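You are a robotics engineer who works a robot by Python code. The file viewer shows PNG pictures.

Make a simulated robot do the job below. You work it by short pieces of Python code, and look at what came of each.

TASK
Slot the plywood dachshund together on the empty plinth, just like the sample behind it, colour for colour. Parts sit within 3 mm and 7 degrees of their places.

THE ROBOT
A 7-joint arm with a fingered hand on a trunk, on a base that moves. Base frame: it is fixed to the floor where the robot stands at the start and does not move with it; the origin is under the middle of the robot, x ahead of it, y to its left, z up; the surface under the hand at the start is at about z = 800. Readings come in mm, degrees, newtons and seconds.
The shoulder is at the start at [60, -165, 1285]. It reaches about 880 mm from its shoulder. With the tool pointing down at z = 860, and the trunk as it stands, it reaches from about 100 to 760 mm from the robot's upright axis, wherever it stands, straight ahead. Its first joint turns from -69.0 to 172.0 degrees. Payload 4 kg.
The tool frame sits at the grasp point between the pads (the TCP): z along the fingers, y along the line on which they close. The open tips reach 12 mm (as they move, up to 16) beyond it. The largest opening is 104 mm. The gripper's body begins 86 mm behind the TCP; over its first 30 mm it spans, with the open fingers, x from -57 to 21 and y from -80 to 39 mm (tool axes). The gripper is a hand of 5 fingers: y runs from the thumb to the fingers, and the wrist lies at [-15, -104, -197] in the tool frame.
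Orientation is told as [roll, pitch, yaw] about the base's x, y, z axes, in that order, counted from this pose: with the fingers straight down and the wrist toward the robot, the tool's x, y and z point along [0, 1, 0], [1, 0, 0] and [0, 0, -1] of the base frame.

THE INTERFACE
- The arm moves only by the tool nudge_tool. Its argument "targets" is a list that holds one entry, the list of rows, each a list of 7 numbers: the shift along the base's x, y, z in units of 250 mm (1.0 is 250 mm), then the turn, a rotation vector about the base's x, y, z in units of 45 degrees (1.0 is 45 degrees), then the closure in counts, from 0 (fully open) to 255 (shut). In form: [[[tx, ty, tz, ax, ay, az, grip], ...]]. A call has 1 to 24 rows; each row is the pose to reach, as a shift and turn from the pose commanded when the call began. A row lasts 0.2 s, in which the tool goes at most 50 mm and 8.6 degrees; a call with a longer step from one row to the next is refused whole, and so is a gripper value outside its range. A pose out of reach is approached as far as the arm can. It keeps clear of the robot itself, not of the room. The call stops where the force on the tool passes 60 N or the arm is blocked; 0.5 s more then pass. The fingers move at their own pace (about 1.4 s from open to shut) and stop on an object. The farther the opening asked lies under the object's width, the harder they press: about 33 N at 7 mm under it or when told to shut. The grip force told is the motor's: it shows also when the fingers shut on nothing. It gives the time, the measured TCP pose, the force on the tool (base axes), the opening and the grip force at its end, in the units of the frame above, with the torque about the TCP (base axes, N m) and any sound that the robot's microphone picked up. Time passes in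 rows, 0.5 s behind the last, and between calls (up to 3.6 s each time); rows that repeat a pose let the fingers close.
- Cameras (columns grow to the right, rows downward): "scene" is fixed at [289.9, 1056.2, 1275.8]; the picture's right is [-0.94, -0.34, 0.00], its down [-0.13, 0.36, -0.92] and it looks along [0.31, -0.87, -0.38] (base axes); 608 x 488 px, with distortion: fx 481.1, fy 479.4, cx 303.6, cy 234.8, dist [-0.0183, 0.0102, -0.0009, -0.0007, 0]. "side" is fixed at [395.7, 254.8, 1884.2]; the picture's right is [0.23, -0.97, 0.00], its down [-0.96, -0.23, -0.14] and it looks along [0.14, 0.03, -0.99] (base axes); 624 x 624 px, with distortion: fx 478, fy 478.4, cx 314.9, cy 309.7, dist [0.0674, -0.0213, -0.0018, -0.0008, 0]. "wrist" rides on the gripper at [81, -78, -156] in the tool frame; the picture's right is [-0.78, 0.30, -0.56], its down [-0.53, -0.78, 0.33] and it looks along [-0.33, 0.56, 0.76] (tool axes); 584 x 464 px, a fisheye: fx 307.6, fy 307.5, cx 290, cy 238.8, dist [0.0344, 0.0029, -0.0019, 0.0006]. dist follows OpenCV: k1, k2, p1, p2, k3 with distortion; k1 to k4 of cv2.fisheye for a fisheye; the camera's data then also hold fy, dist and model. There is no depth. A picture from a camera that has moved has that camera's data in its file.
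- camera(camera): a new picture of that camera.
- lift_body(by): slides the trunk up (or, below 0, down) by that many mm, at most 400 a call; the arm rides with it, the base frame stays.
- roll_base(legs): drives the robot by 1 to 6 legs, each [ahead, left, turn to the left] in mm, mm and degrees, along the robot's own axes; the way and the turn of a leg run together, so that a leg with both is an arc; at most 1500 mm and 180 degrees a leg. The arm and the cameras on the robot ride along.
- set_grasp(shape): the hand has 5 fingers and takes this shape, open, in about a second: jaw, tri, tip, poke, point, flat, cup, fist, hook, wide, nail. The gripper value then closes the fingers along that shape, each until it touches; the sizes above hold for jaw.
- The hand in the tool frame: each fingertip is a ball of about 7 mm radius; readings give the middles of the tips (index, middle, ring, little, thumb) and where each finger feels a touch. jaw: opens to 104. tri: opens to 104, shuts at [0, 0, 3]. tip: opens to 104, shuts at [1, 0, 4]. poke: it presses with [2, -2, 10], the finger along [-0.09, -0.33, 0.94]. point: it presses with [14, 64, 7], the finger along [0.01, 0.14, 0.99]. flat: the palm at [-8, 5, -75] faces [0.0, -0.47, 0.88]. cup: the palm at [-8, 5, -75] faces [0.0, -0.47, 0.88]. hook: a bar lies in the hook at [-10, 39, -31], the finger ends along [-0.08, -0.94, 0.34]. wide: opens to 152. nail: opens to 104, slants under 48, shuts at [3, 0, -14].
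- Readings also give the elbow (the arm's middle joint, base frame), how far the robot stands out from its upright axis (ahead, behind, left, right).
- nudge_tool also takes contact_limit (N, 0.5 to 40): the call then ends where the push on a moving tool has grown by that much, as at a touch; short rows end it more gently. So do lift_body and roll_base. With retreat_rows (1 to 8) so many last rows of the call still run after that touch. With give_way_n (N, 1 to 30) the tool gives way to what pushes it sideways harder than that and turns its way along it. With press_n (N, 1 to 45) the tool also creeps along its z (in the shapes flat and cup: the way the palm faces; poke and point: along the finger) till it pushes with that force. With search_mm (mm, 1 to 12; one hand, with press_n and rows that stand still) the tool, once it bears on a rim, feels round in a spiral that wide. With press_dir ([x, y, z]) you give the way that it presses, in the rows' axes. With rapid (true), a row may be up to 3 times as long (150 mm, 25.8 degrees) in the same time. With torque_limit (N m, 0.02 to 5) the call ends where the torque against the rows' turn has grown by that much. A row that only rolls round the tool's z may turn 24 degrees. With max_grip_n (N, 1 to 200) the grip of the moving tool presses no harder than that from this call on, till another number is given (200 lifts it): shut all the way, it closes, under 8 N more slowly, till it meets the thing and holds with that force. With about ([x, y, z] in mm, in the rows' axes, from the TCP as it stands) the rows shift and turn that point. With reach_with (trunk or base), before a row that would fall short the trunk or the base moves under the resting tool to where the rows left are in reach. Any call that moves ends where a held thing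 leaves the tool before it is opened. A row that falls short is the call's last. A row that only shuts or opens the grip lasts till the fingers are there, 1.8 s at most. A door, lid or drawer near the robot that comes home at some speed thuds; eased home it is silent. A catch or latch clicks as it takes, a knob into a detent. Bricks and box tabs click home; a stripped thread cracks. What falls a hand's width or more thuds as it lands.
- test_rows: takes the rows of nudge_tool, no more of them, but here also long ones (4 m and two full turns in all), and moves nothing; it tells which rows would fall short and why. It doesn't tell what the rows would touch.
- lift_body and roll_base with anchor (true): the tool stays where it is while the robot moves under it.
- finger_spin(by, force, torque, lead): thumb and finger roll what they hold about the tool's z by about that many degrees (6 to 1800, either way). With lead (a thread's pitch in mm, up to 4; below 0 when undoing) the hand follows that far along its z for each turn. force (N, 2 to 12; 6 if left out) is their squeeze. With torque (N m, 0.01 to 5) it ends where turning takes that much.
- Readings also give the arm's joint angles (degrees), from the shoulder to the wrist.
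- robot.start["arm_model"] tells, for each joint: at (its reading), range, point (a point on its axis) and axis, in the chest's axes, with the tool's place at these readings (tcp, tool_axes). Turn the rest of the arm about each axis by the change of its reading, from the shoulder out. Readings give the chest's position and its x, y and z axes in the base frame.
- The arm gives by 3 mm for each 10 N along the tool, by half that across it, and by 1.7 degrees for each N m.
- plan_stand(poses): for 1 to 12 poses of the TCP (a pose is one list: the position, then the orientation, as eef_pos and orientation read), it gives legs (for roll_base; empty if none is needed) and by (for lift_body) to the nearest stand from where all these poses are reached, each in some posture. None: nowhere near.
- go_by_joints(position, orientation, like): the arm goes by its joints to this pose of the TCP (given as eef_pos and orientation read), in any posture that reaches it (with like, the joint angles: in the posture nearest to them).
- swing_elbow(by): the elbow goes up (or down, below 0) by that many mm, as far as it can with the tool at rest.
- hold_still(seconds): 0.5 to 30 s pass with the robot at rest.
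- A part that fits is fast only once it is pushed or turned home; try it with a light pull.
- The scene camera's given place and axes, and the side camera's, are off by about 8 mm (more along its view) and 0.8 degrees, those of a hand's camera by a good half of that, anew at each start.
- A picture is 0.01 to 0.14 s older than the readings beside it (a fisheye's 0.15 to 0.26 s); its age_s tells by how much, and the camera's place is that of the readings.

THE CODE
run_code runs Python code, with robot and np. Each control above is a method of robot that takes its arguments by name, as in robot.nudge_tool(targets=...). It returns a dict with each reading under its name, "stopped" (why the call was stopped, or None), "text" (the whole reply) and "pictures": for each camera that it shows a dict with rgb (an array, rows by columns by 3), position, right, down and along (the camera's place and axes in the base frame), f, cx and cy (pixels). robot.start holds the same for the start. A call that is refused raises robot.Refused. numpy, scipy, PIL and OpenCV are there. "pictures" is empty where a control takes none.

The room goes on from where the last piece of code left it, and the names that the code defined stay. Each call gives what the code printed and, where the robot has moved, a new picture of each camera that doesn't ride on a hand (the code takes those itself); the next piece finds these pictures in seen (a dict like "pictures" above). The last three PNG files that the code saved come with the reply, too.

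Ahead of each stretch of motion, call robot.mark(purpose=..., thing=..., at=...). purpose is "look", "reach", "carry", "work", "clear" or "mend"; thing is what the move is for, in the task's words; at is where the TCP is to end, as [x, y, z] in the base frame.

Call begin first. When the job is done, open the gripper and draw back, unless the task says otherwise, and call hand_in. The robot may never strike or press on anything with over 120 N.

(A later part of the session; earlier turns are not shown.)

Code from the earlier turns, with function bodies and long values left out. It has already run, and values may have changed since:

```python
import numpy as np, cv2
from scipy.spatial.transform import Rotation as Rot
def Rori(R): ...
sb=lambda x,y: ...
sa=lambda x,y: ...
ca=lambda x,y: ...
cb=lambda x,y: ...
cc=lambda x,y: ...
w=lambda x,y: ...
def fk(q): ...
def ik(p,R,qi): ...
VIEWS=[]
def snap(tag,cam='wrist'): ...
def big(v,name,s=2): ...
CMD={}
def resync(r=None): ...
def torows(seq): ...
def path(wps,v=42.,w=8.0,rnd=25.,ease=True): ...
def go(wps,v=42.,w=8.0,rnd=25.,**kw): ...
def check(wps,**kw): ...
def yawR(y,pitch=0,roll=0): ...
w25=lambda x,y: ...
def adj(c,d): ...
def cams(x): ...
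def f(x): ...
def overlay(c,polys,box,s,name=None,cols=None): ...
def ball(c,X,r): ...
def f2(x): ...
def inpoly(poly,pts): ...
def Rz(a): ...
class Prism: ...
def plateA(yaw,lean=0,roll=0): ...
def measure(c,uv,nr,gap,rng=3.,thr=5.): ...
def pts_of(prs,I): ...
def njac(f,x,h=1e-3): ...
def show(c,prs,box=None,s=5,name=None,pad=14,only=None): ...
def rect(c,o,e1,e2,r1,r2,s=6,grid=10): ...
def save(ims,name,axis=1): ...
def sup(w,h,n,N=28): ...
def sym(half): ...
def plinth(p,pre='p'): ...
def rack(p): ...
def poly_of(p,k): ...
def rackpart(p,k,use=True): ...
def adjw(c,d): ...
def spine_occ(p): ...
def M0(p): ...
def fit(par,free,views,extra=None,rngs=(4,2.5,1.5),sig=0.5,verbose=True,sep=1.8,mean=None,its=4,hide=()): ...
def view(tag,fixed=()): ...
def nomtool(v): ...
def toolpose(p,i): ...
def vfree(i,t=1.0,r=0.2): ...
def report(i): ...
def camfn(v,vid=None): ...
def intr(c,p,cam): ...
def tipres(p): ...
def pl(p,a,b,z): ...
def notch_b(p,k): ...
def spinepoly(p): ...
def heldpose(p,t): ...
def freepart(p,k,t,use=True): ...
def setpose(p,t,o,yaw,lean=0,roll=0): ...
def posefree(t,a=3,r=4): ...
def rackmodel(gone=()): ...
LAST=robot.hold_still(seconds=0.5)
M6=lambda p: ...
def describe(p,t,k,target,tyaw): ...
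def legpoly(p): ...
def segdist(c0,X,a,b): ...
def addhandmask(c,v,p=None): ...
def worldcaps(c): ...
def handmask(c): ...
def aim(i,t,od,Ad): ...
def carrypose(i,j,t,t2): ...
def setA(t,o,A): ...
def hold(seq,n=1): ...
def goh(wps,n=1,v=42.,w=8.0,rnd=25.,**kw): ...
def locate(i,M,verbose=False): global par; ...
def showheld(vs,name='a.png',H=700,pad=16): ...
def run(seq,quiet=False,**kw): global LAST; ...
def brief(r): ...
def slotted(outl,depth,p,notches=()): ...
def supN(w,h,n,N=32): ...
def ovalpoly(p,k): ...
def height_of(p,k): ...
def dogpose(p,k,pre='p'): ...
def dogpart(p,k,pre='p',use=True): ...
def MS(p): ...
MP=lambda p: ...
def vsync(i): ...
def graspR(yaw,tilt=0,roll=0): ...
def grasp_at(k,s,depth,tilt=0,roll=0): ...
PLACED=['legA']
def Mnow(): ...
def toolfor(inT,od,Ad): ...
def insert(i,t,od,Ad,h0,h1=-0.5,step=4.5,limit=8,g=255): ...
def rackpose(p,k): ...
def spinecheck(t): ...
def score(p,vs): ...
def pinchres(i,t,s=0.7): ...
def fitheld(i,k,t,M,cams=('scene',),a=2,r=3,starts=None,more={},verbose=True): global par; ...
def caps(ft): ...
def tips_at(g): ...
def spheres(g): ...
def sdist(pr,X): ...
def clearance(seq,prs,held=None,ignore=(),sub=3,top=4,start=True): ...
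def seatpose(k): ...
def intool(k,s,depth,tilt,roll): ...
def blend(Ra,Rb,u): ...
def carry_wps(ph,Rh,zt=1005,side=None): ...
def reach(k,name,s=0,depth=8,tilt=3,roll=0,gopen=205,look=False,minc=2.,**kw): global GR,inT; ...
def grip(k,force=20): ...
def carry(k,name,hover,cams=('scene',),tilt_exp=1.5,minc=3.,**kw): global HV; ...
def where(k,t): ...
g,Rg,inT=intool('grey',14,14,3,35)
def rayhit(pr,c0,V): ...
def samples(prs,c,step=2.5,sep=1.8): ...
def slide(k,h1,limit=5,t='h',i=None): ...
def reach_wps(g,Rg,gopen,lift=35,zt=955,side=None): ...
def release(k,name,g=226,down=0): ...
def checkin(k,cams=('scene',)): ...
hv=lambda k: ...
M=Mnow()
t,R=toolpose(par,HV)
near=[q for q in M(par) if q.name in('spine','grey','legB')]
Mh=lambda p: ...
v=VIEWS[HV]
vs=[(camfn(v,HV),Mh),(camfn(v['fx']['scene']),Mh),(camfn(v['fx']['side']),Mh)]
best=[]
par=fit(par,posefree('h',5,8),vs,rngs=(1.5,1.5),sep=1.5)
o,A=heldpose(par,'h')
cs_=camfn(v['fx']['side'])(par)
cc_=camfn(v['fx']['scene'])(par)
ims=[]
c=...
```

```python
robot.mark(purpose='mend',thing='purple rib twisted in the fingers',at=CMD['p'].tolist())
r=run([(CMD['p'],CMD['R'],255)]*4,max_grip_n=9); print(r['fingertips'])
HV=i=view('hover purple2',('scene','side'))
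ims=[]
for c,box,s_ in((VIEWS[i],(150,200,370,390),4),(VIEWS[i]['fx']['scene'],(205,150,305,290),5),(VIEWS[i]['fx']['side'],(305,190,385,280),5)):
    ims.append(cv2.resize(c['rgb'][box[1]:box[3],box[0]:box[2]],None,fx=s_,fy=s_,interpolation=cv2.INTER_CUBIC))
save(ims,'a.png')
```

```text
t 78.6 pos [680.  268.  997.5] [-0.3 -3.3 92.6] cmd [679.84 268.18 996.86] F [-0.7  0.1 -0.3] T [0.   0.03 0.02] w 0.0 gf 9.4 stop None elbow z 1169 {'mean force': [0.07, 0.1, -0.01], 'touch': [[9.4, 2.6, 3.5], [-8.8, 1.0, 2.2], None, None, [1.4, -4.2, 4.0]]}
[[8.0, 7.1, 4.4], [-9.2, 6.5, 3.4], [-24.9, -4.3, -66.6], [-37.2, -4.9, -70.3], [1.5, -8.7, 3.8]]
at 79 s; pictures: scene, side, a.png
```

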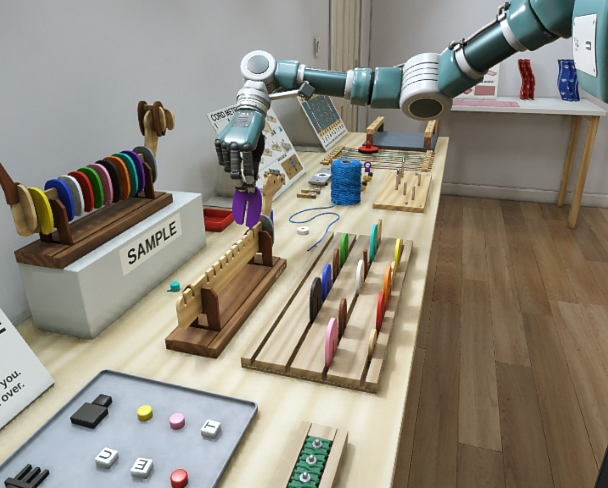

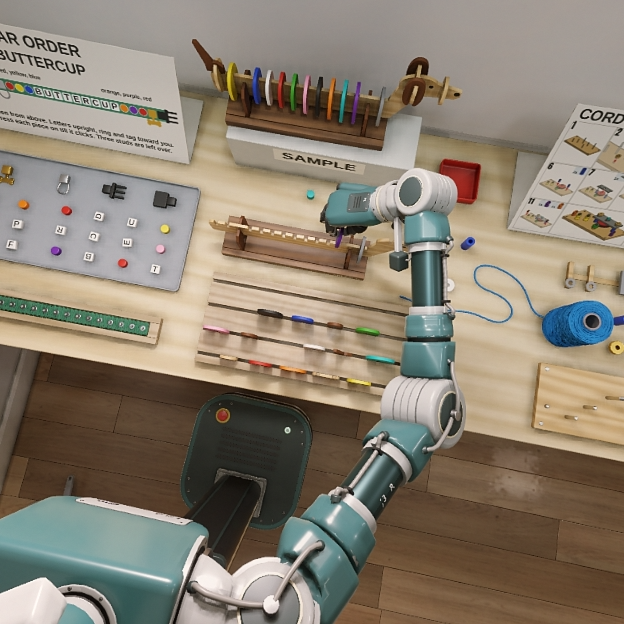

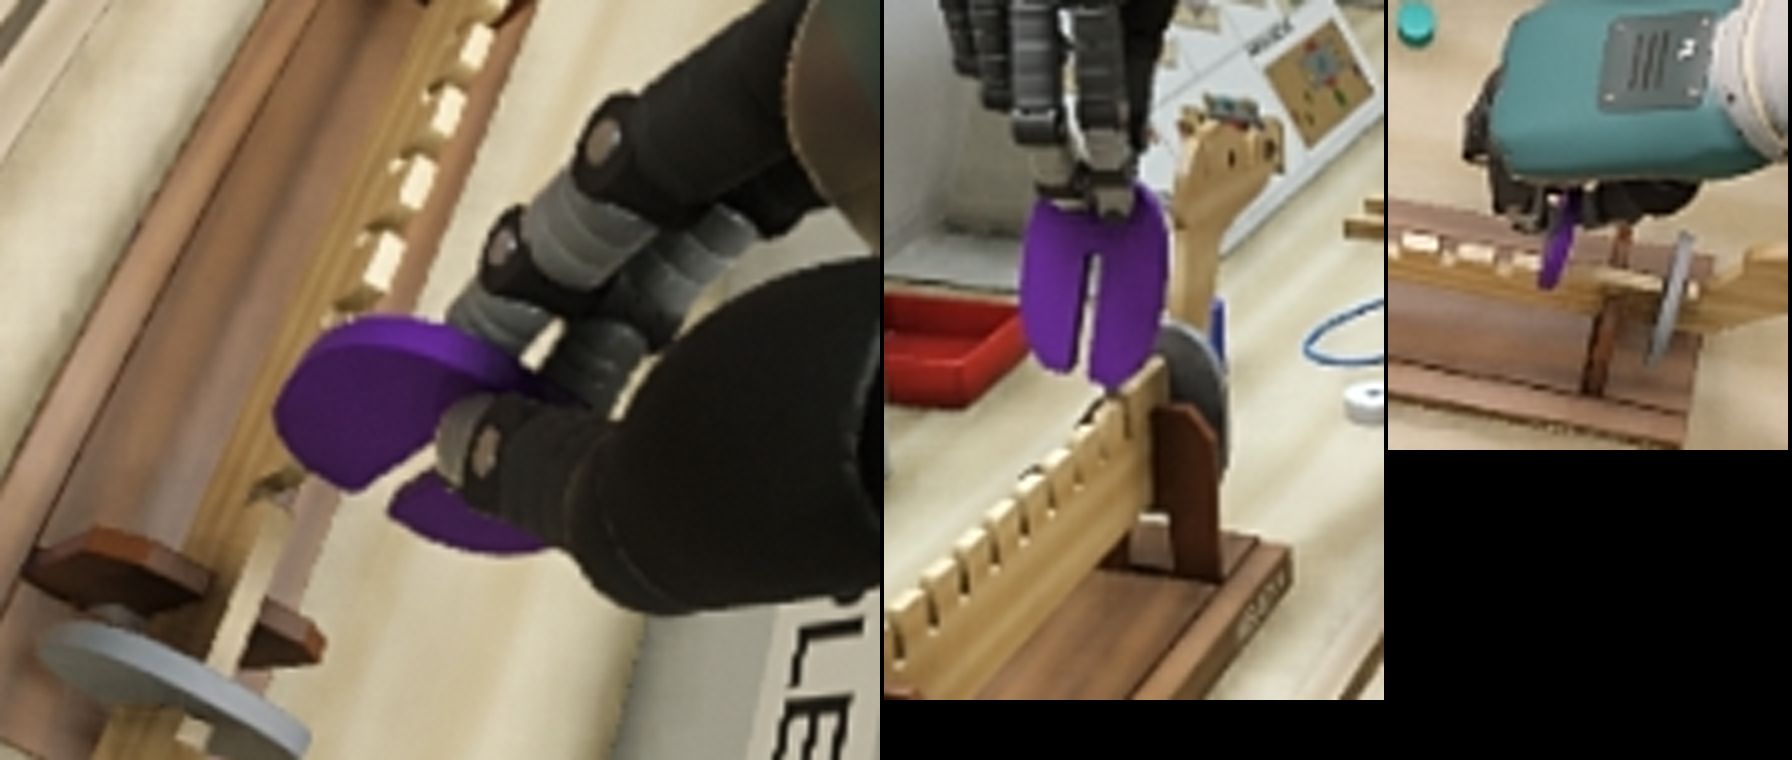

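```python
locate(HV,Mnow()); t,R=toolpose(par,HV); v=VIEWS[HV]
for cam in('scene','side'): addhandmask(v['fx'][cam],v)
vs=[(camfn(v,HV),Mh),(camfn(v['fx']['scene']),Mh),(camfn(v['fx']['side']),Mh)]
best=[]
for roll in(-15,-9):
  for lean in(-3,3):
    for sx in(0,3):
        setpose(par,'h',t+R@[sx,0,-2],91,lean,roll)
        p=fit(par,posefree('h',5,8),vs,rngs=(6,4,2.5,2,1.5),sep=1.5,verbose=False); best.append((score(p,vs),p))
best.sort(key=lambda b:-b[0]); print([round(float(b[0]),2) for b in best]); par=best[0][1]
par=fit(par,posefree('h',5,8),vs,rngs=(1.5,1.5),sep=1.5); where('purple','h'); showheld(vs,H=500)
o,A=heldpose(par,'h'); print('tips in rib frame',(t+np.array(v['fingertips'])[[0,1,4]]@R.T-o)@A)
```

```text
view 22 hover purple2 vis-cmd [0.1  0.47 0.99] [-0.21 -0.05 -0.04] vis-read [-0.06  0.65  0.34]
[0.69, 0.69, 0.69, 0.69, 0.68, 0.68, 0.68, 0.4]
hx=679.02(0.39) hy=267.12(0.28) hz=1002.28(0.48) hyaw=86.23(0.44) hlean=-3.92(0.25) hroll=-9.53(0.45)
  edges n/med: [(124, 0.25), (60, 0.25), (12, 0.2)]
  purple from seat (s,up,normal) [ 0.41 77.56 -0.34] bottom [-14.1   -6.48   3.74] turn (lean,yaw,roll) [-3.27 -6.09 -9.64]
tips in rib frame [[ 9.23 -7.59  7.48]
 [-7.87 -9.46  8.61]
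 [ 1.16 -8.15 -7.58]]
at 79 s; pictures: a.png
```

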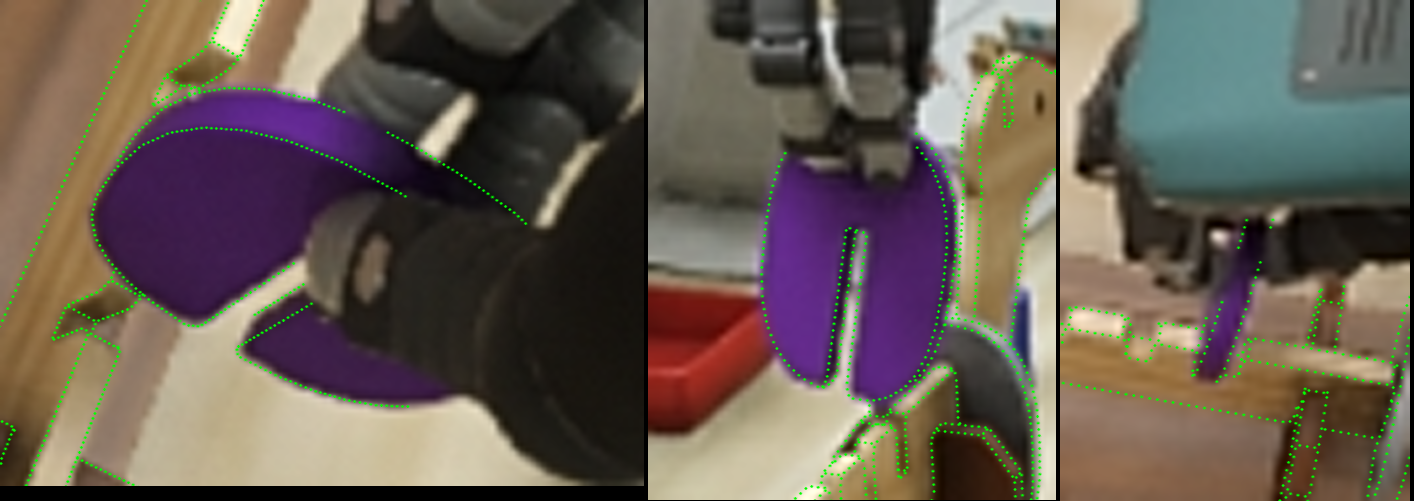

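```python
od,Ad=seatpose('purple'); robot.mark(purpose='carry',thing='purple rib to its notch',at=[680,268,928])
p1,R1=aim(HV,'h',od+[0,0,hv('purple')-3],Ad); print(p1,Rori(R1))
r=goh([(p1,R1,255)],n=3,v=6,w=4); print(r['fingertips'])
i=view('hover purple3',('scene','side')); M=Mnow(); locate(i,M); carrypose(HV,i,'h','h'); where('purple','h'); HV=i
vs=fitheld(i,'purple','h',M,cams=('scene','side'),starts=[(0,0,0),(0,2,0),(0,0,2)]); where('purple','h'); showheld(vs,H=450)
```

```text
[679.48 268.43 993.23] [ 9.67 -0.3  98.49]
t 80.3 pos [679.4 266.9 992.5] [ 9.4 -0.4 98.5] cmd [679.48 268.43 993.23] F [ 0.2 -0.4 -0.5] T [ 0.02 -0.03  0.  ] w 0.0 gf 9.1 stop None elbow z 1192 {'mean force': [0.08, 0.15, -0.19], 'touch': [[9.7, 1.9, 3.6], [-9.5, 2.2, 3.7], None, None, [0.7, -4.4, 4.2]]}
[[8.4, 6.9, 3.6], [-9.2, 6.5, 3.4], [-24.9, -4.3, -66.6], [-37.2, -4.9, -70.3], [1.5, -8.7, 3.8]]
view 23 hover purple3 vis-cmd [-0.8  -0.32  0.47] [-0.34 -0.08 -0.04] vis-read [-0.72  1.2   1.2 ]
  purple from seat (s,up,normal) [ 0.8  73.59 -0.63] bottom [  0.63 -11.79  -0.56] turn (lean,yaw,roll) [-0.05  0.01 -0.12]
 scores [np.float64(0.8), np.float64(0.8), np.float64(0.8)]
hx=679.12(0.45) hy=267.57(0.21) hz=997.44(0.42) hyaw=98.17(0.39) hlean=-0.18(0.16) hroll=1.80(0.52)
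  edges n/med: [(125, 0.16), (61, 0.13), (23, 0.19)]
 in tool: top [ 0.26 -0.57 -3.75] turn [ 0.17 -7.54  0.3 ] pinch off -0.02
  purple from seat (s,up,normal) [ 0.31 72.72  0.1 ] bottom [  3.16 -12.62  -0.03] turn (lean,yaw,roll) [-0.01  5.5   1.92]
at 80 s; pictures: scene, side, a.png
```

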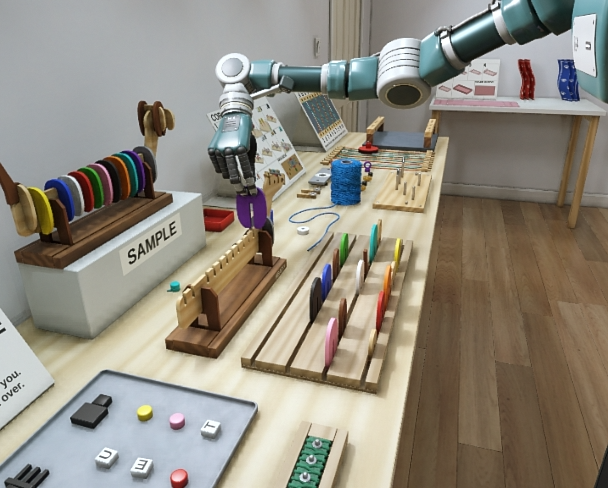

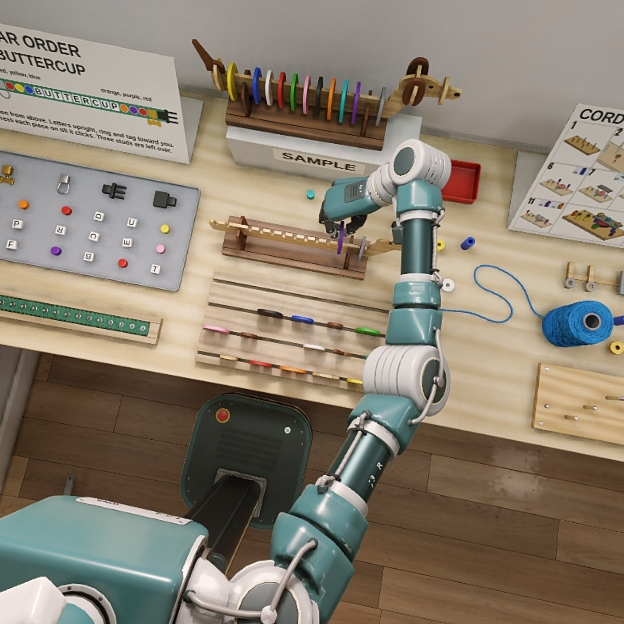

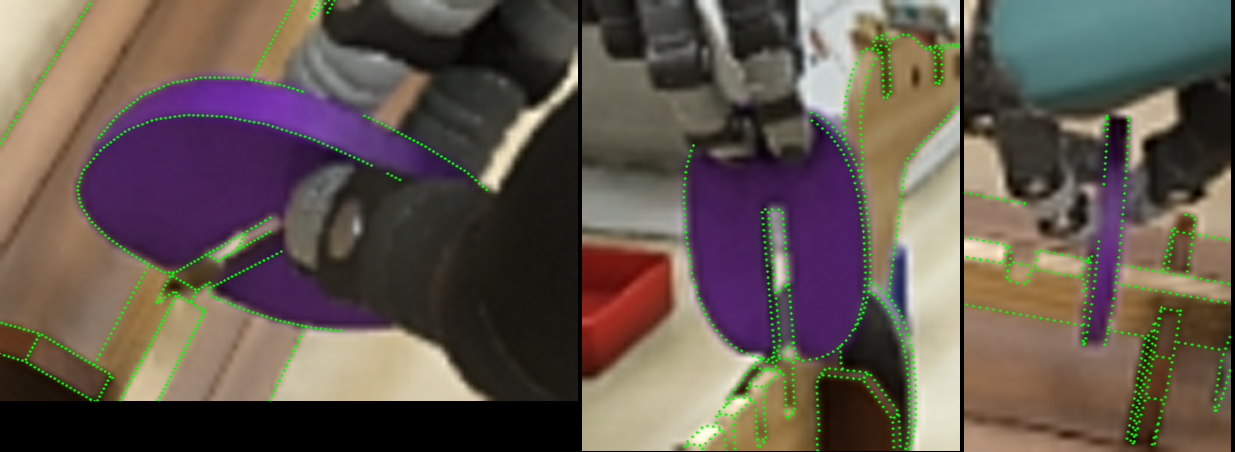

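```python
def slide(k,h1,limit=5,t='h',i=None,hb=3.5):
    i=i or HV; od,Ad=seatpose(k); o,A=heldpose(par,t); h=(o-od)[2]
    h0=min(h,hv(k)-7+hb)
    p1,R1=aim(i,t,od+[0,0,h0],Ad)
    tp,R=toolpose(par,i); bias=tp-VIEWS[i]['cmd'][0]
    print(' clear',clearance([(p1+bias,R1,255),(p1+bias-[0,0,h0-h1],R1,255),(p1+bias-[0,0,h0-h1],R1,232)],Mnow()(par),start=False,sub=6,top=3))
    r,p1,R1=insert(i,t,od,Ad,h0=h0,h1=h1,limit=limit,step=5); CMD['p']=CMD['p']+0.6*bias; return r
r=slide('purple',3)
i,vs=checkin('purple',('scene','side')); showheld(vs,H=450)
```

```text
clear [('spine', (2.4, 'mid3', 0)), ('legB', (16.4, 'th3', 1)), ('grey', (17.8, 'th2', 1))]
t 84.5 pos [680.8 267.3 922.8] [ 8.  -0.2 93.2] cmd [680.1  268.51 923.5 ] F [-0.5  0.3 -0.1] T [ 0.    0.02 -0.05] w 0.0 gf 9.2 stop None elbow z 1172 {'touch': [[8.2, 1.8, 3.1], [-9.6, 2.0, 3.3], None, None, [0.0, -4.3, 3.6]]}
 height over seat (cmd) 3.0
view 24 in purple vis-cmd [-0.25 -0.48  2.7 ] [ 0.29 -0.04  0.13] vis-read [-1.43  0.54  3.68]
 scores [np.float64(0.78)]
 in tool: top [-0.49 -0.15 -3.78] turn [ 1.13 -7.35 -3.98] pinch off -0.27
  purple from seat (s,up,normal) [-0.85  5.43  0.09] bottom [  0.3  -79.93  -1.  ] turn (lean,yaw,roll) [0.7  4.52 0.8 ]
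at 85 s; pictures: scene, side, a.png
```

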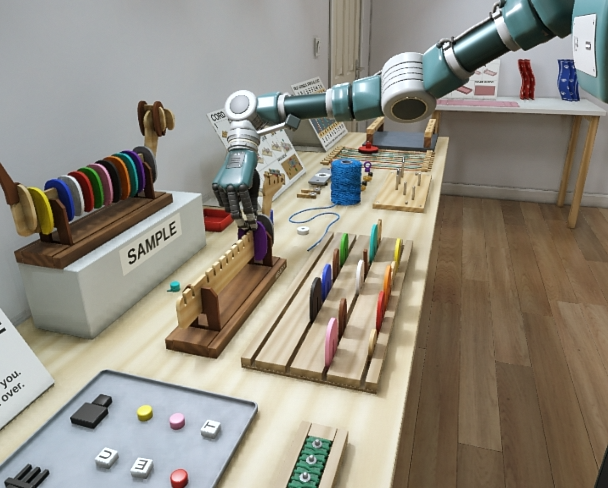

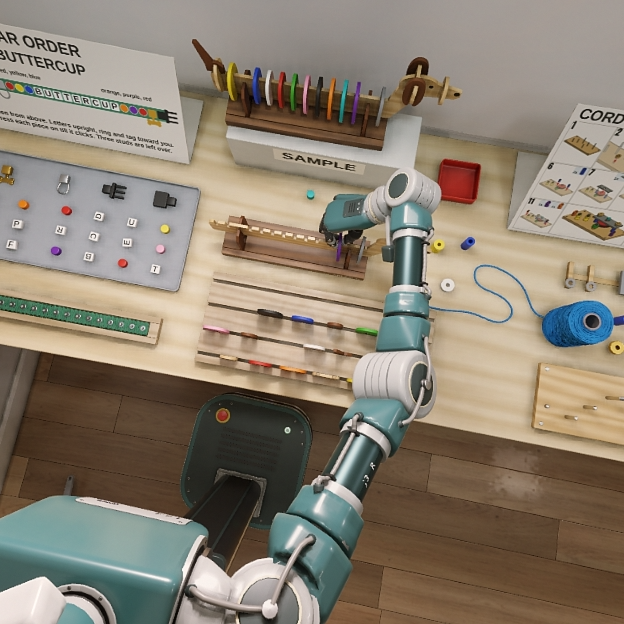

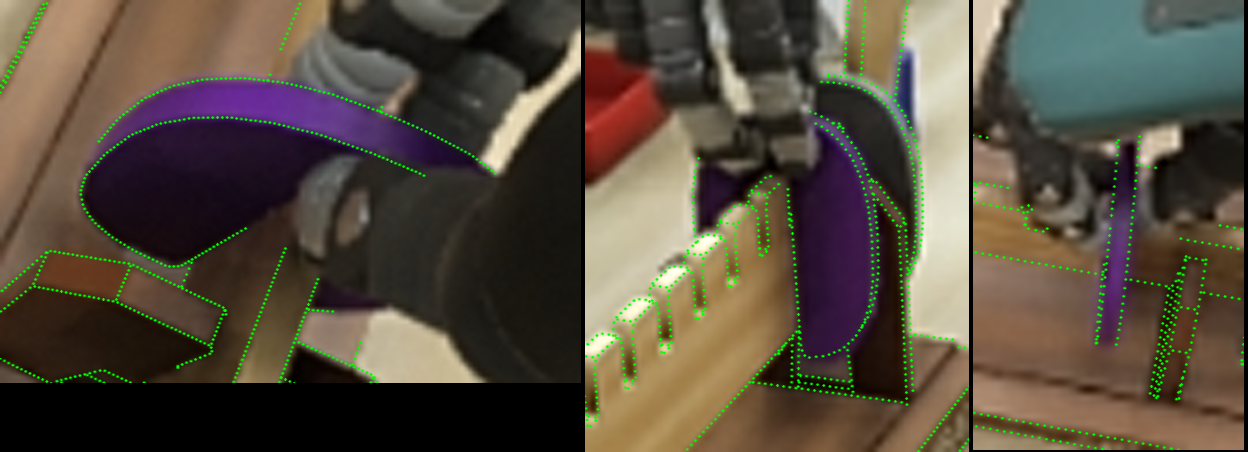

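```python
def release(k,name,g=230,down=0,turn=0):
    p0,R=CMD['p']-[0,0,down],Rz(turn)@CMD['R']; 
    if down or turn: run([(p0,R,255)],quiet=True)
    robot.mark(purpose='clear',thing=name,at=p0.tolist())
    r=run([(p0,R,g)]); PLACED.append(k)
    if k!='spine': setA('P'+k,*seatpose(k))
def placedfit(ks,i,held=None,cams=('scene','side')):
    global par
    M=Mnow(); v=VIEWS[i]
    keep=[q for q in M(par) if q.name not in ks and q.name in PLACED]+([freepart(par,held,'h')] if held else [])
    for q in keep: q.use=False
    Mx=lambda p:keep+[freepart(p,k,'P'+k) for k in ks]
    vs=[(camfn(v,i),Mx)]
    for cam in cams:
        c=v['fx'][cam]; addhandmask(c,v); vs.append((camfn(c),Mx))
    fr={}
    for k in ks: fr.update({'P'+k+'x':.7,'P'+k+'y':1,'P'+k+'z':3,'P'+k+'yaw':4,'P'+k+'lean':2,'P'+k+'roll':1})
    par=fit(par,fr,vs,rngs=(4,2.5,1.5,1.5),sep=1.5,verbose=False)
    for k in ks: where(k,'P'+k)
    return vs
release('purple','purple rib',down=0.5,turn=-3.5)
reach('teal','teal rib in the rack',side=(-45,5,0))
grip('teal',force=10)
vs=carry('teal','teal rib to its notch',hover=hv('teal'),side=(10,20,0),cams=('scene','side')); print(LAST['fingertips']); showheld(vs,H=450)
placedfit(['purple','grey'],HV,'teal');
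```

```text
t 86.6 pos [680.6 267.2 922.9] [ 7.7 -0.2 89.6] cmd [679.62 268.32 923.28] F [-0.2  0.7  0.7] T [-0.01  0.02  0.  ] w 12.2 gf 0.0 stop None elbow z 1162 {'mean force': [0.01, -0.12, -0.12]}
reach rows 15 [('teal', (6.7, 'th3', 12)), ('purple', (28.2, 'mid3', 0)), ('green', (28.6, 'idx3', 12)), ('yellow', (29.2, 'th2', 12))]
t 90.0 pos [463.8 128.7 887. ] [-0.2 -2.8  2.6] cmd [465.91 127.41 886.18] F [-0.5  0.1  0.3] T [-0.01  0.03  0.01] w 21.2 gf 0.0 stop None elbow z 1143 {}
t 92.0 pos [464.5 128.1 888. ] [-0.1 -2.8  2.6] cmd [465.91 127.41 886.18] F [0.2 0.1 0. ] T [-0.01 -0.01  0.04] w 1.6 gf 10.4 stop None elbow z 1145 {'mean force': [-0.16, -0.06, 0.09], 'touch': [[8.6, 2.2, 4.0], [-8.4, 1.7, 4.1], None, None, [0.0, -3.7, 3.1]]}
carry rows 15 [('purple', (4.3, 'HELD', 13)), ('spine', (5.7, 'HELD', 14)), ('rump', (16.7, 'HELD', 0)), ('green', (28.7, 'HELD', 4))]
t 96.5 pos [679.3 292.  996.4] [-0.2 -3.1 92.7] cmd [678.73 292.15 997.11] F [ 1.   0.9 -0.2] T [ 0.02  0.   -0.03] w 1.5 gf 9.8 stop None elbow z 1173 {'mean force': [0.15, 0.04, -0.19], 'touch': [[9.2, 2.0, 4.0], [-10.3, 0.8, 3.8], None, None, [-0.6, -4.2, 3.1]]}
view 25 hover teal vis-cmd [ 1.86 -0.18 -0.16] [-0.07  0.09 -0.15] vis-read [ 1.29 -0.03  0.55]
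 scores [np.float64(0.68), np.float64(0.67), np.float64(0.67), np.float64(0.42), np.float64(0.4)]
hx=683.78(0.44) hy=290.68(0.24) hz=1000.90(0.41) hyaw=90.69(0.38) hlean=1.09(0.19) hroll=0.41(0.50)
  edges n/med: [(136, 0.19), (66, 0.33), (19, 0.41)]
 in tool: top [-3.15 -1.22 -4.01] turn [4.1  0.56 1.83] pinch off 0.13
  teal from seat (s,up,normal) [-5.43 76.04 -1.03] bottom [-4.6  -9.54 -2.78] turn (lean,yaw,roll) [ 1.18 -1.97  0.54]
[[9.2, 7.0, 4.4], [-9.0, 5.6, 4.3], [-25.8, -3.4, -66.1], [-36.9, -6.2, -71.0], [-0.4, -10.2, 3.1]]
  purple from seat (s,up,normal) [-0.17 -0.52  0.13] bottom [  0.05 -85.89  -0.45] turn (lean,yaw,roll) [0.38 2.35 0.15]
  grey from seat (s,up,normal) [ 0.19  0.37 -0.51] bottom [  0.23 -79.13   3.62] turn (lean,yaw,roll) [-2.98 -3.79  0.13]
at 97 s; pictures: scene, side, a.png
```

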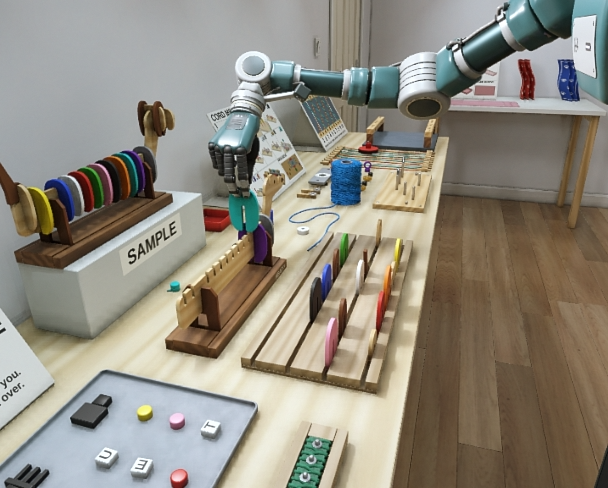

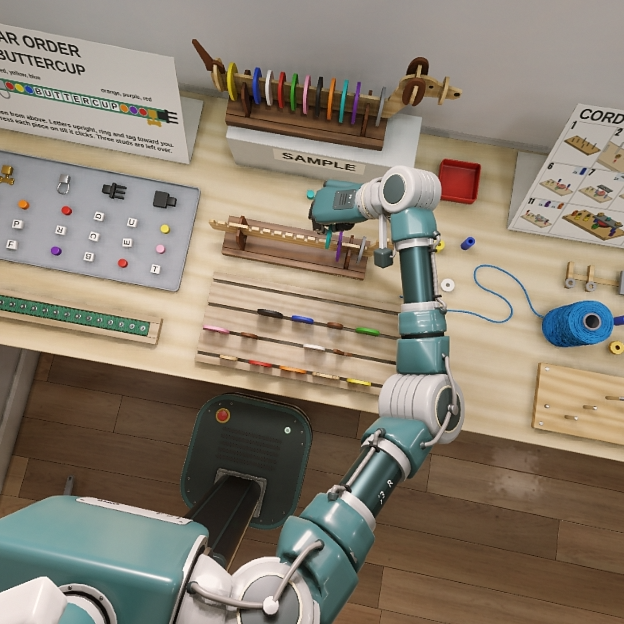

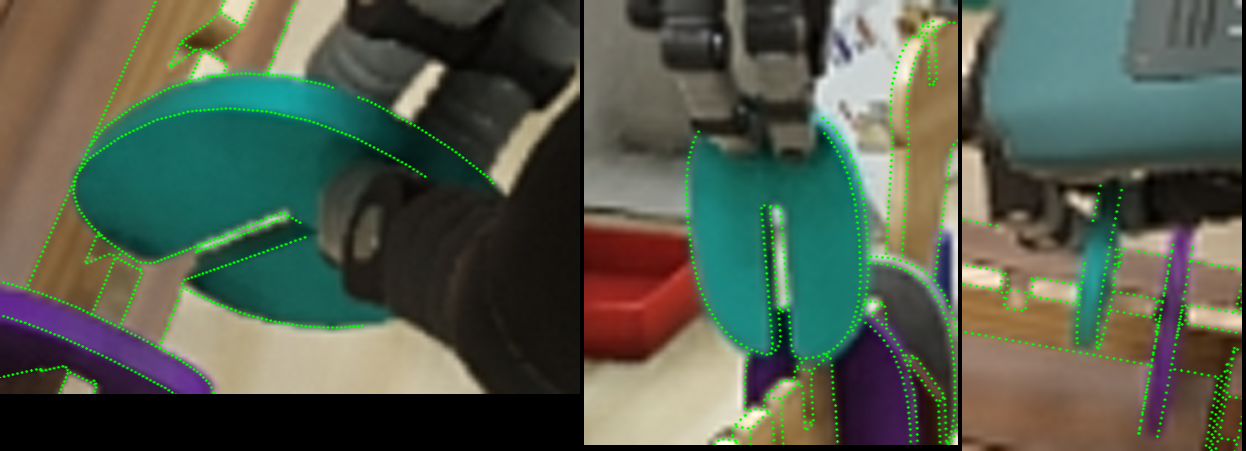

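```python
def carry_wps(ph,Rh,zt=1008,side=None,pre=(0,12,0)):
    g,Rg=CMD['p'].copy(),CMD['R'].copy(); a=g+[0,0,45]; d=(ph-g)*[1,1,0]; z=max(zt,ph[2]+16)
    m1=g+(d*0.06 if side is None else np.array(side)); m1[2]=min(z-15,g[2]+100); m2=ph-d/np.linalg.norm(d)*30+pre; m2[2]=z
    return [(a,Rg,255),(m1,blend(Rg,Rh,.08),255),(m2,blend(Rg,Rh,.97),255),(ph,Rh,255)]
r=slide('teal',9)
i,vs=checkin('teal',('scene','side')); showheld(vs,H=400)
```

```text
clear [('purple', (0.2, 'th3', 1)), ('spine', (7.7, 'th3', 1)), ('legB', (35.3, 'th3', 1))]
t 100.2 pos [673.9 292.9 929.2] [-0.6 -4.  94.8] cmd [673.38 293.03 930.07] F [0.3 0.1 0.4] T [ 0.    0.   -0.02] w 1.5 gf 10.2 stop None elbow z 1151 {'touch': [[9.2, 2.3, 3.2], [-9.2, 0.9, 4.1], None, None, [-1.7, -5.5, 2.5]]}
 height over seat (cmd) 9.0
view 26 in teal vis-cmd [-0.42  0.04  1.25] [ 0.31  0.21 -0.06] vis-read [0.17 0.07 2.02]
 scores [np.float64(0.76)]
 in tool: top [-3.15 -0.79 -3.39] turn [ 4.87 -0.3   1.7 ] pinch off -0.24
  teal from seat (s,up,normal) [1.12 9.71 0.67] bottom [  0.36 -75.88  -0.66] turn (lean,yaw,roll) [ 0.89  0.22 -0.51]
at 100 s; pictures: scene, side, a.png
```

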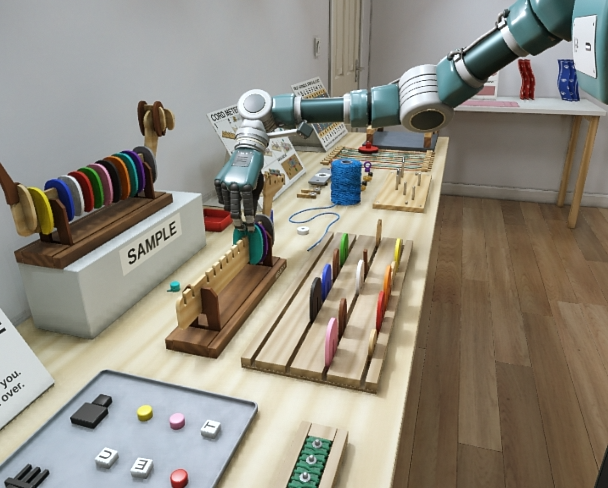

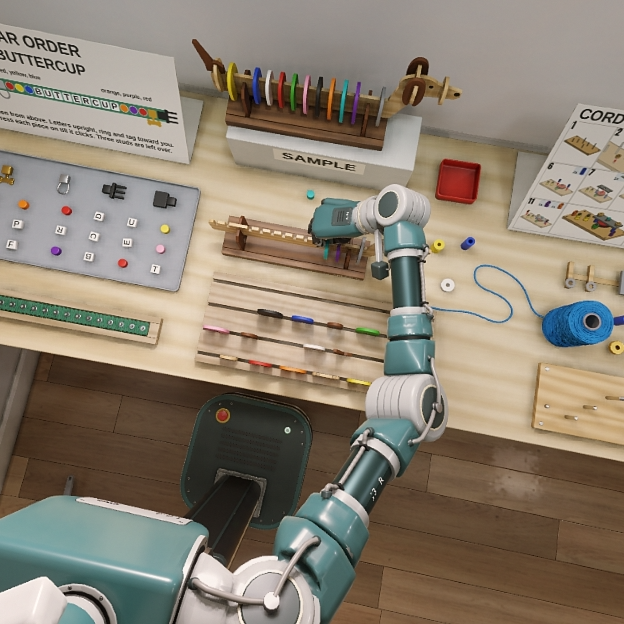

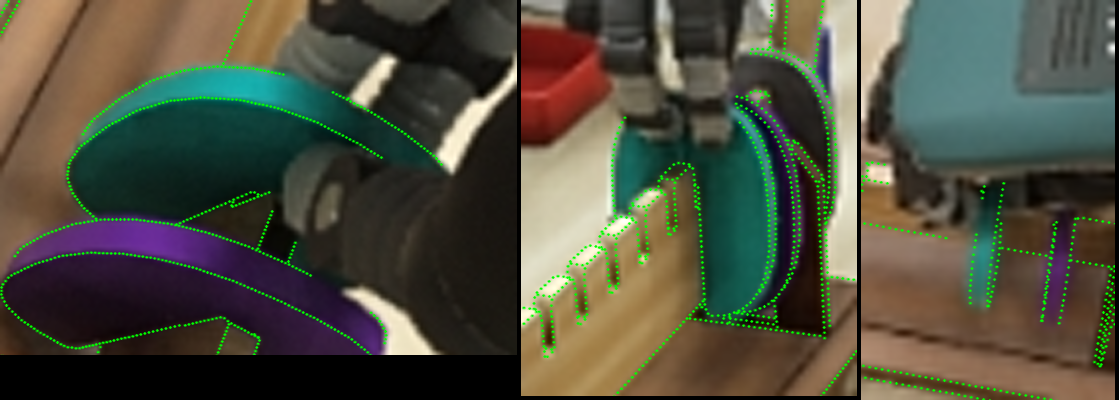

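```python
def nextrib(prev,k,turn=0,down=0,g=236,**kw):
    release(prev,prev+' rib',g=g,turn=turn,down=down)
    reach(k,k+' rib in the rack',**kw)
    grip(k,force=10)
    vs=carry(k,k+' rib to its notch',hover=hv(k),cams=('scene','side')); print(LAST['fingertips']); showheld(vs,H=400)
    placedfit([prev],HV,k)
nextrib('teal','orange')
```

```text
t 101.5 pos [673.9 292.8 929.4] [-0.6 -4.  94.8] cmd [674.49 292.92 929.97] F [-1.2  0.   0.8] T [-0.02 -0.06 -0.01] w 6.2 gf 0.1 stop None elbow z 1151 {'mean force': [0.33, 0.03, -0.05]}
reach rows 15 [('orange', (6.7, 'th3', 12)), ('white', (25.1, 'mid2', 12)), ('teal', (37.9, 'mid3', 0)), ('red', (40.6, 'idx3', 12))]
t 105.0 pos [402.4 304.8 884.5] [ 0.1 -3.   2.5] cmd [403.37 304.93 884.51] F [-0.9 -0.7  0. ] T [ 0.03 -0.01 -0.03] w 19.0 gf 0.0 stop None elbow z 1074 {}
t 107.0 pos [402.6 303.9 883.6] [ 0.1 -3.   2.5] cmd [403.37 304.93 884.51] F [-0.5  1.   2.6] T [ 0.02 -0.02 -0.01] w 0.1 gf 10.0 stop None elbow z 1073 {'mean force': [0.21, 0.1, 0.47], 'touch': [[8.3, 2.8, 5.1], [-8.6, 3.0, 2.8], None, None, [-0.1, -3.3, 4.2]]}
carry rows 15 [('spine', (5.7, 'HELD', 14)), ('head', (12.2, 'HELD', 0)), ('red', (15.9, 'HELD', 0)), ('teal', (18.1, 'HELD', 14))]
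t 111.3 pos [676.3 317.9 995.2] [-0.3 -3.3 92.6] cmd [677.61 316.13 995.48] F [0.5 0.6 0.9] T [0.03 0.02 0.02] w 0.1 gf 9.7 stop None elbow z 1162 {'mean force': [0.17, -0.1, -0.39], 'touch': [[8.7, 2.9, 5.4], [-8.8, 4.6, 2.8], None, None, [-0.6, -3.2, 2.7]]}
view 27 hover orange vis-cmd [-0.24  2.09 -0.23] [-0.08  0.09 -0.22] vis-read [1.07 0.32 0.05]
 scores [np.float64(0.66), np.float64(0.66), np.float64(0.65), np.float64(0.64), np.float64(0.48)]
hx=676.74(0.46) hy=318.19(0.23) hz=999.74(0.40) hyaw=96.11(0.39) hlean=0.79(0.19) hroll=-2.96(0.52)
  edges n/med: [(133, 0.2), (66, 0.44), (16, 0.32)]
 in tool: top [ 0.62  0.23 -4.49] turn [ 3.69 -2.7  -3.72] pinch off 0.42
  orange from seat (s,up,normal) [ 0.33 75.39  2.78] bottom [-3.91 -8.42  1.74] turn (lean,yaw,roll) [ 0.79  3.43 -2.87]
[[9.8, 7.0, 4.8], [-9.0, 8.8, 3.0], [-24.9, -4.7, -65.0], [-37.4, -5.9, -71.1], [0.0, -8.4, 3.3]]
  teal from seat (s,up,normal) [ 0.11  0.37 -0.17] bottom [  0.39 -85.23  -0.8 ] turn (lean,yaw,roll) [ 0.42 -0.31  0.19]
at 111 s; pictures: scene, side, a.png
```

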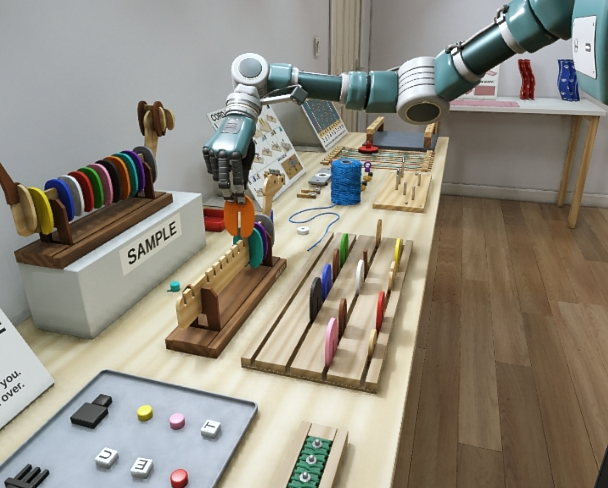

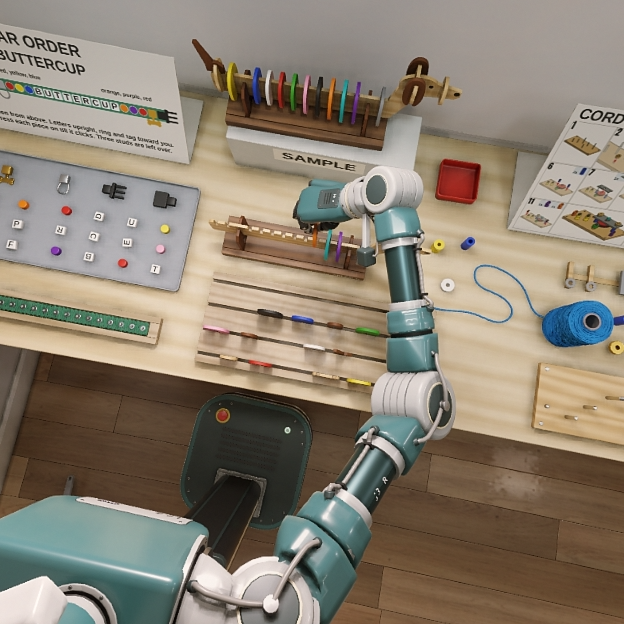

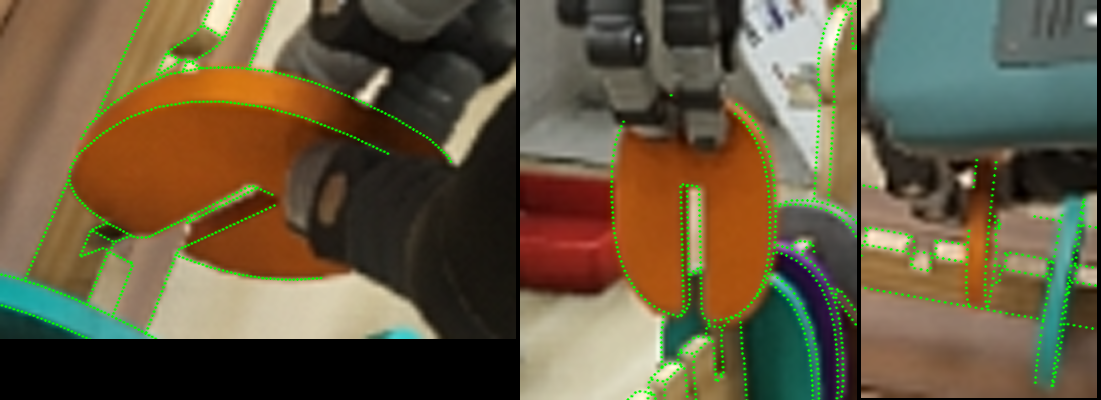

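```python
def step(k,nxt,h1=9,**kw):
    r=slide(k,h1); assert not r['stopped']
    i,vs=checkin(k,('scene','side')); od,Ad=seatpose(k); o,A=heldpose(par,'IN'); e=Rot.from_matrix(Ad.T@A).as_rotvec(degrees=True); d=(o-od)@Ad
    if not(abs(d[1]-h1)<3.5 and abs(d[0])<2 and abs(d[2])<2 and abs(e[1])<7): showheld(vs,H=500); raise RuntimeError('check')
    nextrib(k,nxt,turn=-0.8*e[1] if abs(e[1])>2.5 else 0,g=233,**kw)
step('orange','black')
```

```text
clear [('teal', (-1.7, 'th3', 1)), ('spine', (6.7, 'th3', 1)), ('purple', (18.1, 'th2', 1))]
t 115.3 pos [677.5 312.9 928.4] [ 2.7 -3.7 89.2] cmd [677.98 313.52 929.05] F [ 0.   0.3 -0.3] T [ 0.   -0.01  0.  ] w 0.1 gf 10.0 stop None elbow z 1146 {'touch': [[8.9, 2.4, 5.3], [-10.4, 4.2, 2.8], None, None, [0.0, -3.1, 3.7]]}
 height over seat (cmd) 9.0
view 28 in orange vis-cmd [-0.84 -0.03  3.12] [-0.06  0.21  0.14] vis-read [-0.51  1.84  3.64]
 scores [np.float64(0.71)]
 in tool: top [ 0.34  0.54 -3.15] turn [ 3.11 -2.95 -4.64] pinch off -0.02
  orange from seat (s,up,normal) [ 0.52 10.88 -0.44] bottom [  0.11 -73.04   0.29] turn (lean,yaw,roll) [-0.49  1.25 -0.28]
t 116.6 pos [677.6 312.9 928.7] [ 2.5 -3.7 89.2] cmd [677.83 314.78 928.92] F [ 0.  -0.5  0.8] T [ 0.   -0.04  0.02] w 6.4 gf 0.1 stop None elbow z 1146 {'mean force': [-0.16, 0.27, 0.06], 'touch': [None, None, None, None, [-0.6, -22.1, 1.2]]}
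reach rows 15 [('black', (6.7, 'th3', 12)), ('earB', (31.9, 'th2', 12)), ('orange', (33.4, 'th3', 0)), ('teal', (35.0, 'th3', 0))]
t 120.1 pos [508.5 379.7 881. ] [ 0.1 -3.   2.5] cmd [510.24 381.5  880.94] F [0.1 0.3 0.3] T [-0.01 -0.02 -0.03] w 21.2 gf 0.1 stop None elbow z 1026 {}
t 121.8 pos [508.5 379.6 881.4] [ 0.1 -3.   2.6] cmd [510.24 381.5  880.94] F [ 0.4 -0.2  0.6] T [ 0.04 -0.05  0.  ] w 1.8 gf 9.9 stop None elbow z 1029 {'mean force': [-0.2, -0.13, 0.12], 'touch': [[8.6, -0.2, 3.4], [-7.3, 1.2, 4.3], None, None, [-0.5, -5.6, 2.2]]}
carry rows 15 [('spine', (5.8, 'HELD', 14)), ('blue', (17.2, 'HELD', 0)), ('orange', (18.1, 'HELD', 14)), ('earB', (41.6, 'th2', 0))]
t 125.6 pos [675.  339.4 992.3] [-0.1 -2.9 92.5] cmd [676.5  340.1  991.96] F [ 0.2  0.1 -1.1] T [-0.01  0.01 -0.03] w 1.8 gf 10.5 stop None elbow z 1159 {'mean force': [0.13, -0.11, -0.25], 'touch': [[8.1, 1.4, 4.2], [-8.9, -0.1, 3.5], None, None, [-0.3, -5.1, 2.6]]}
view 29 hover black vis-cmd [-0.78  0.6   0.37] [ 0.18  0.17 -0.04] vis-read [0.71 1.3  0.03]
 scores [np.float64(0.6), np.float64(0.59), np.float64(0.59), np.float64(0.59), np.float64(0.59)]
hx=676.41(0.48) hy=338.91(0.25) hz=995.66(0.42) hyaw=94.54(0.43) hlean=1.12(0.22) hroll=0.81(0.58)
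  edges n/med: [(121, 0.38), (62, 0.16), (18, 0.24)]
 in tool: top [-0.61 -1.65 -3.42] turn [ 4.06  0.77 -1.89] pinch off 0.06
  black from seat (s,up,normal) [-0.3  72.04 -0.52] bottom [ 0.93 -8.29 -2.26] turn (lean,yaw,roll) [1.23 1.88 0.9 ]
[[9.0, 4.4, 4.6], [-9.7, 5.9, 4.2], [-25.1, -5.2, -64.7], [-36.6, -6.1, -71.2], [0.1, -10.1, 2.1]]
  orange from seat (s,up,normal) [0.24 0.05 0.06] bottom [  0.53 -83.88  -0.3 ] turn (lean,yaw,roll) [0.24 1.   0.2 ]
at 126 s; pictures: scene, side, a.png
```

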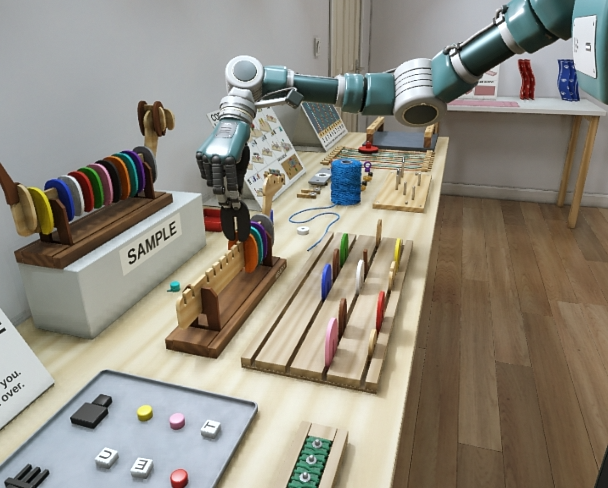

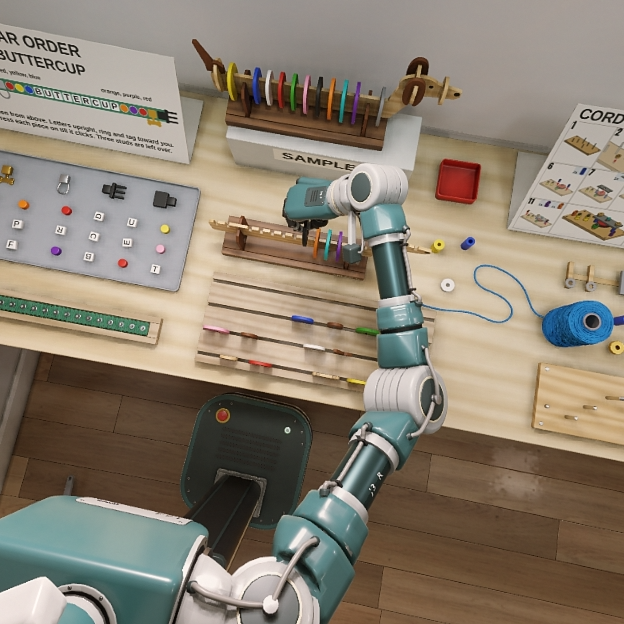

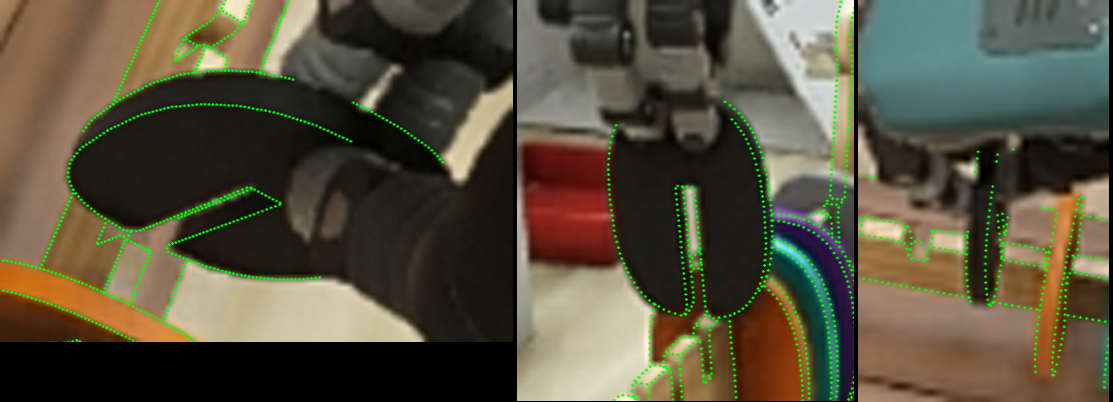

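```python
step('black','pink',h1=11)
```

```text
clear [('orange', (1.3, 'th3', 1)), ('spine', (9.0, 'th3', 1)), ('teal', (20.4, 'th2', 1))]
t 129.0 pos [675.4 339.4 930.3] [-0.9 -4.5 90.8] cmd [676.41 340.82 930.95] F [-1.2 -0.4  0.6] T [ 0.    0.03 -0.01] w 1.0 gf 9.3 stop None elbow z 1139 {'touch': [[8.9, 0.1, 4.5], [-9.0, 0.2, 4.0], None, None, [-0.8, -5.4, 2.9]]}
 height over seat (cmd) 11.0
view 30 in black vis-cmd [-0.21 -0.56  2.63] [ 0.14 -0.06 -0.04] vis-read [0.32 1.22 3.5 ]
 scores [np.float64(0.59)]
 in tool: top [-1.23 -1.47 -2.55] turn [ 3.98  1.71 -2.12] pinch off -0.08
  black from seat (s,up,normal) [-0.72 12.63 -0.57] bottom [  0.52 -67.72  -0.12] turn (lean,yaw,roll) [-0.33  0.26  0.89]
t 130.3 pos [675.4 339.2 930.6] [-1.  -4.5 90.8] cmd [675.94 341.18 931.17] F [-0.3  0.7  0.7] T [ 0.   -0.03 -0.02] w 7.3 gf 0.1 stop None elbow z 1139 {'mean force': [0.15, 0.02, -0.16]}
reach rows 15 [('pink', (6.7, 'th3', 12)), ('black', (38.0, 'th3', 0)), ('snout', (40.0, 'th3', 12)), ('earB', (43.5, 'mid3', 12))]
t 133.8 pos [450.3 485.7 879.6] [ 0.1 -3.1  2.4] cmd [450.74 487.09 877.71] F [ 1.1 -0.7 -0.3] T [-0.02  0.   -0.03] w 17.5 gf 0.2 stop None elbow z 1010 {}
t 135.7 pos [450.5 485.6 879.7] [ 0.1 -3.   2.4] cmd [450.74 487.09 877.71] F [0.4 0.5 0.3] T [ 0.   -0.02 -0.01] w 0.1 gf 9.8 stop None elbow z 1010 {'mean force': [0.06, -0.05, 0.44], 'touch': [[9.0, 1.0, 5.2], [-8.6, 2.3, 4.6], None, None, [-0.5, -5.3, 3.4]]}
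carry rows 15 [('spine', (5.8, 'HELD', 14)), ('black', (18.1, 'HELD', 14)), ('earB', (24.8, 'HELD', 0)), ('orange', (41.8, 'HELD', 14))]
t 139.5 pos [676.3 362.  987.8] [-0.3 -3.  92.7] cmd [675.38 364.08 988.77] F [-0.9 -0.1 -0.3] T [ 0.01  0.02 -0.03] w 0.1 gf 9.9 stop None elbow z 1153 {'mean force': [0.18, -0.04, -0.02], 'touch': [[9.0, 0.9, 4.4], [-8.5, 2.2, 4.4], None, None, [1.2, -5.5, 4.3]]}
view 31 hover pink vis-cmd [ 0.18 -0.52 -0.49] [-0.09  0.18 -0.1 ] vis-read [-0.74  1.56  0.48]
 scores [np.float64(0.67), np.float64(0.67), np.float64(0.67), np.float64(0.67), np.float64(0.66)]
hx=675.14(0.54) hy=361.98(0.24) hz=991.62(0.40) hyaw=97.59(0.50) hlean=-0.03(0.26) hroll=1.99(0.69)
  edges n/med: [(127, 0.24), (56, 0.26), (18, 0.2)]
 in tool: top [ 0.48 -1.39 -3.42] turn [ 2.96  2.32 -4.97] pinch off 0.3
  pink from seat (s,up,normal) [-0.1  68.69 -1.42] bottom [ 2.72 -8.38 -1.74] turn (lean,yaw,roll) [0.15 4.92 2.11]
[[9.6, 4.9, 4.5], [-7.3, 6.9, 3.5], [-26.1, -4.9, -65.4], [-36.2, -6.1, -69.6], [0.2, -9.6, 3.0]]
  black from seat (s,up,normal) [-0.11 -0.82  0.47] bottom [  0.48 -81.18  -0.28] turn (lean,yaw,roll) [0.53 0.55 0.42]
at 140 s; pictures: scene, side, a.png
```

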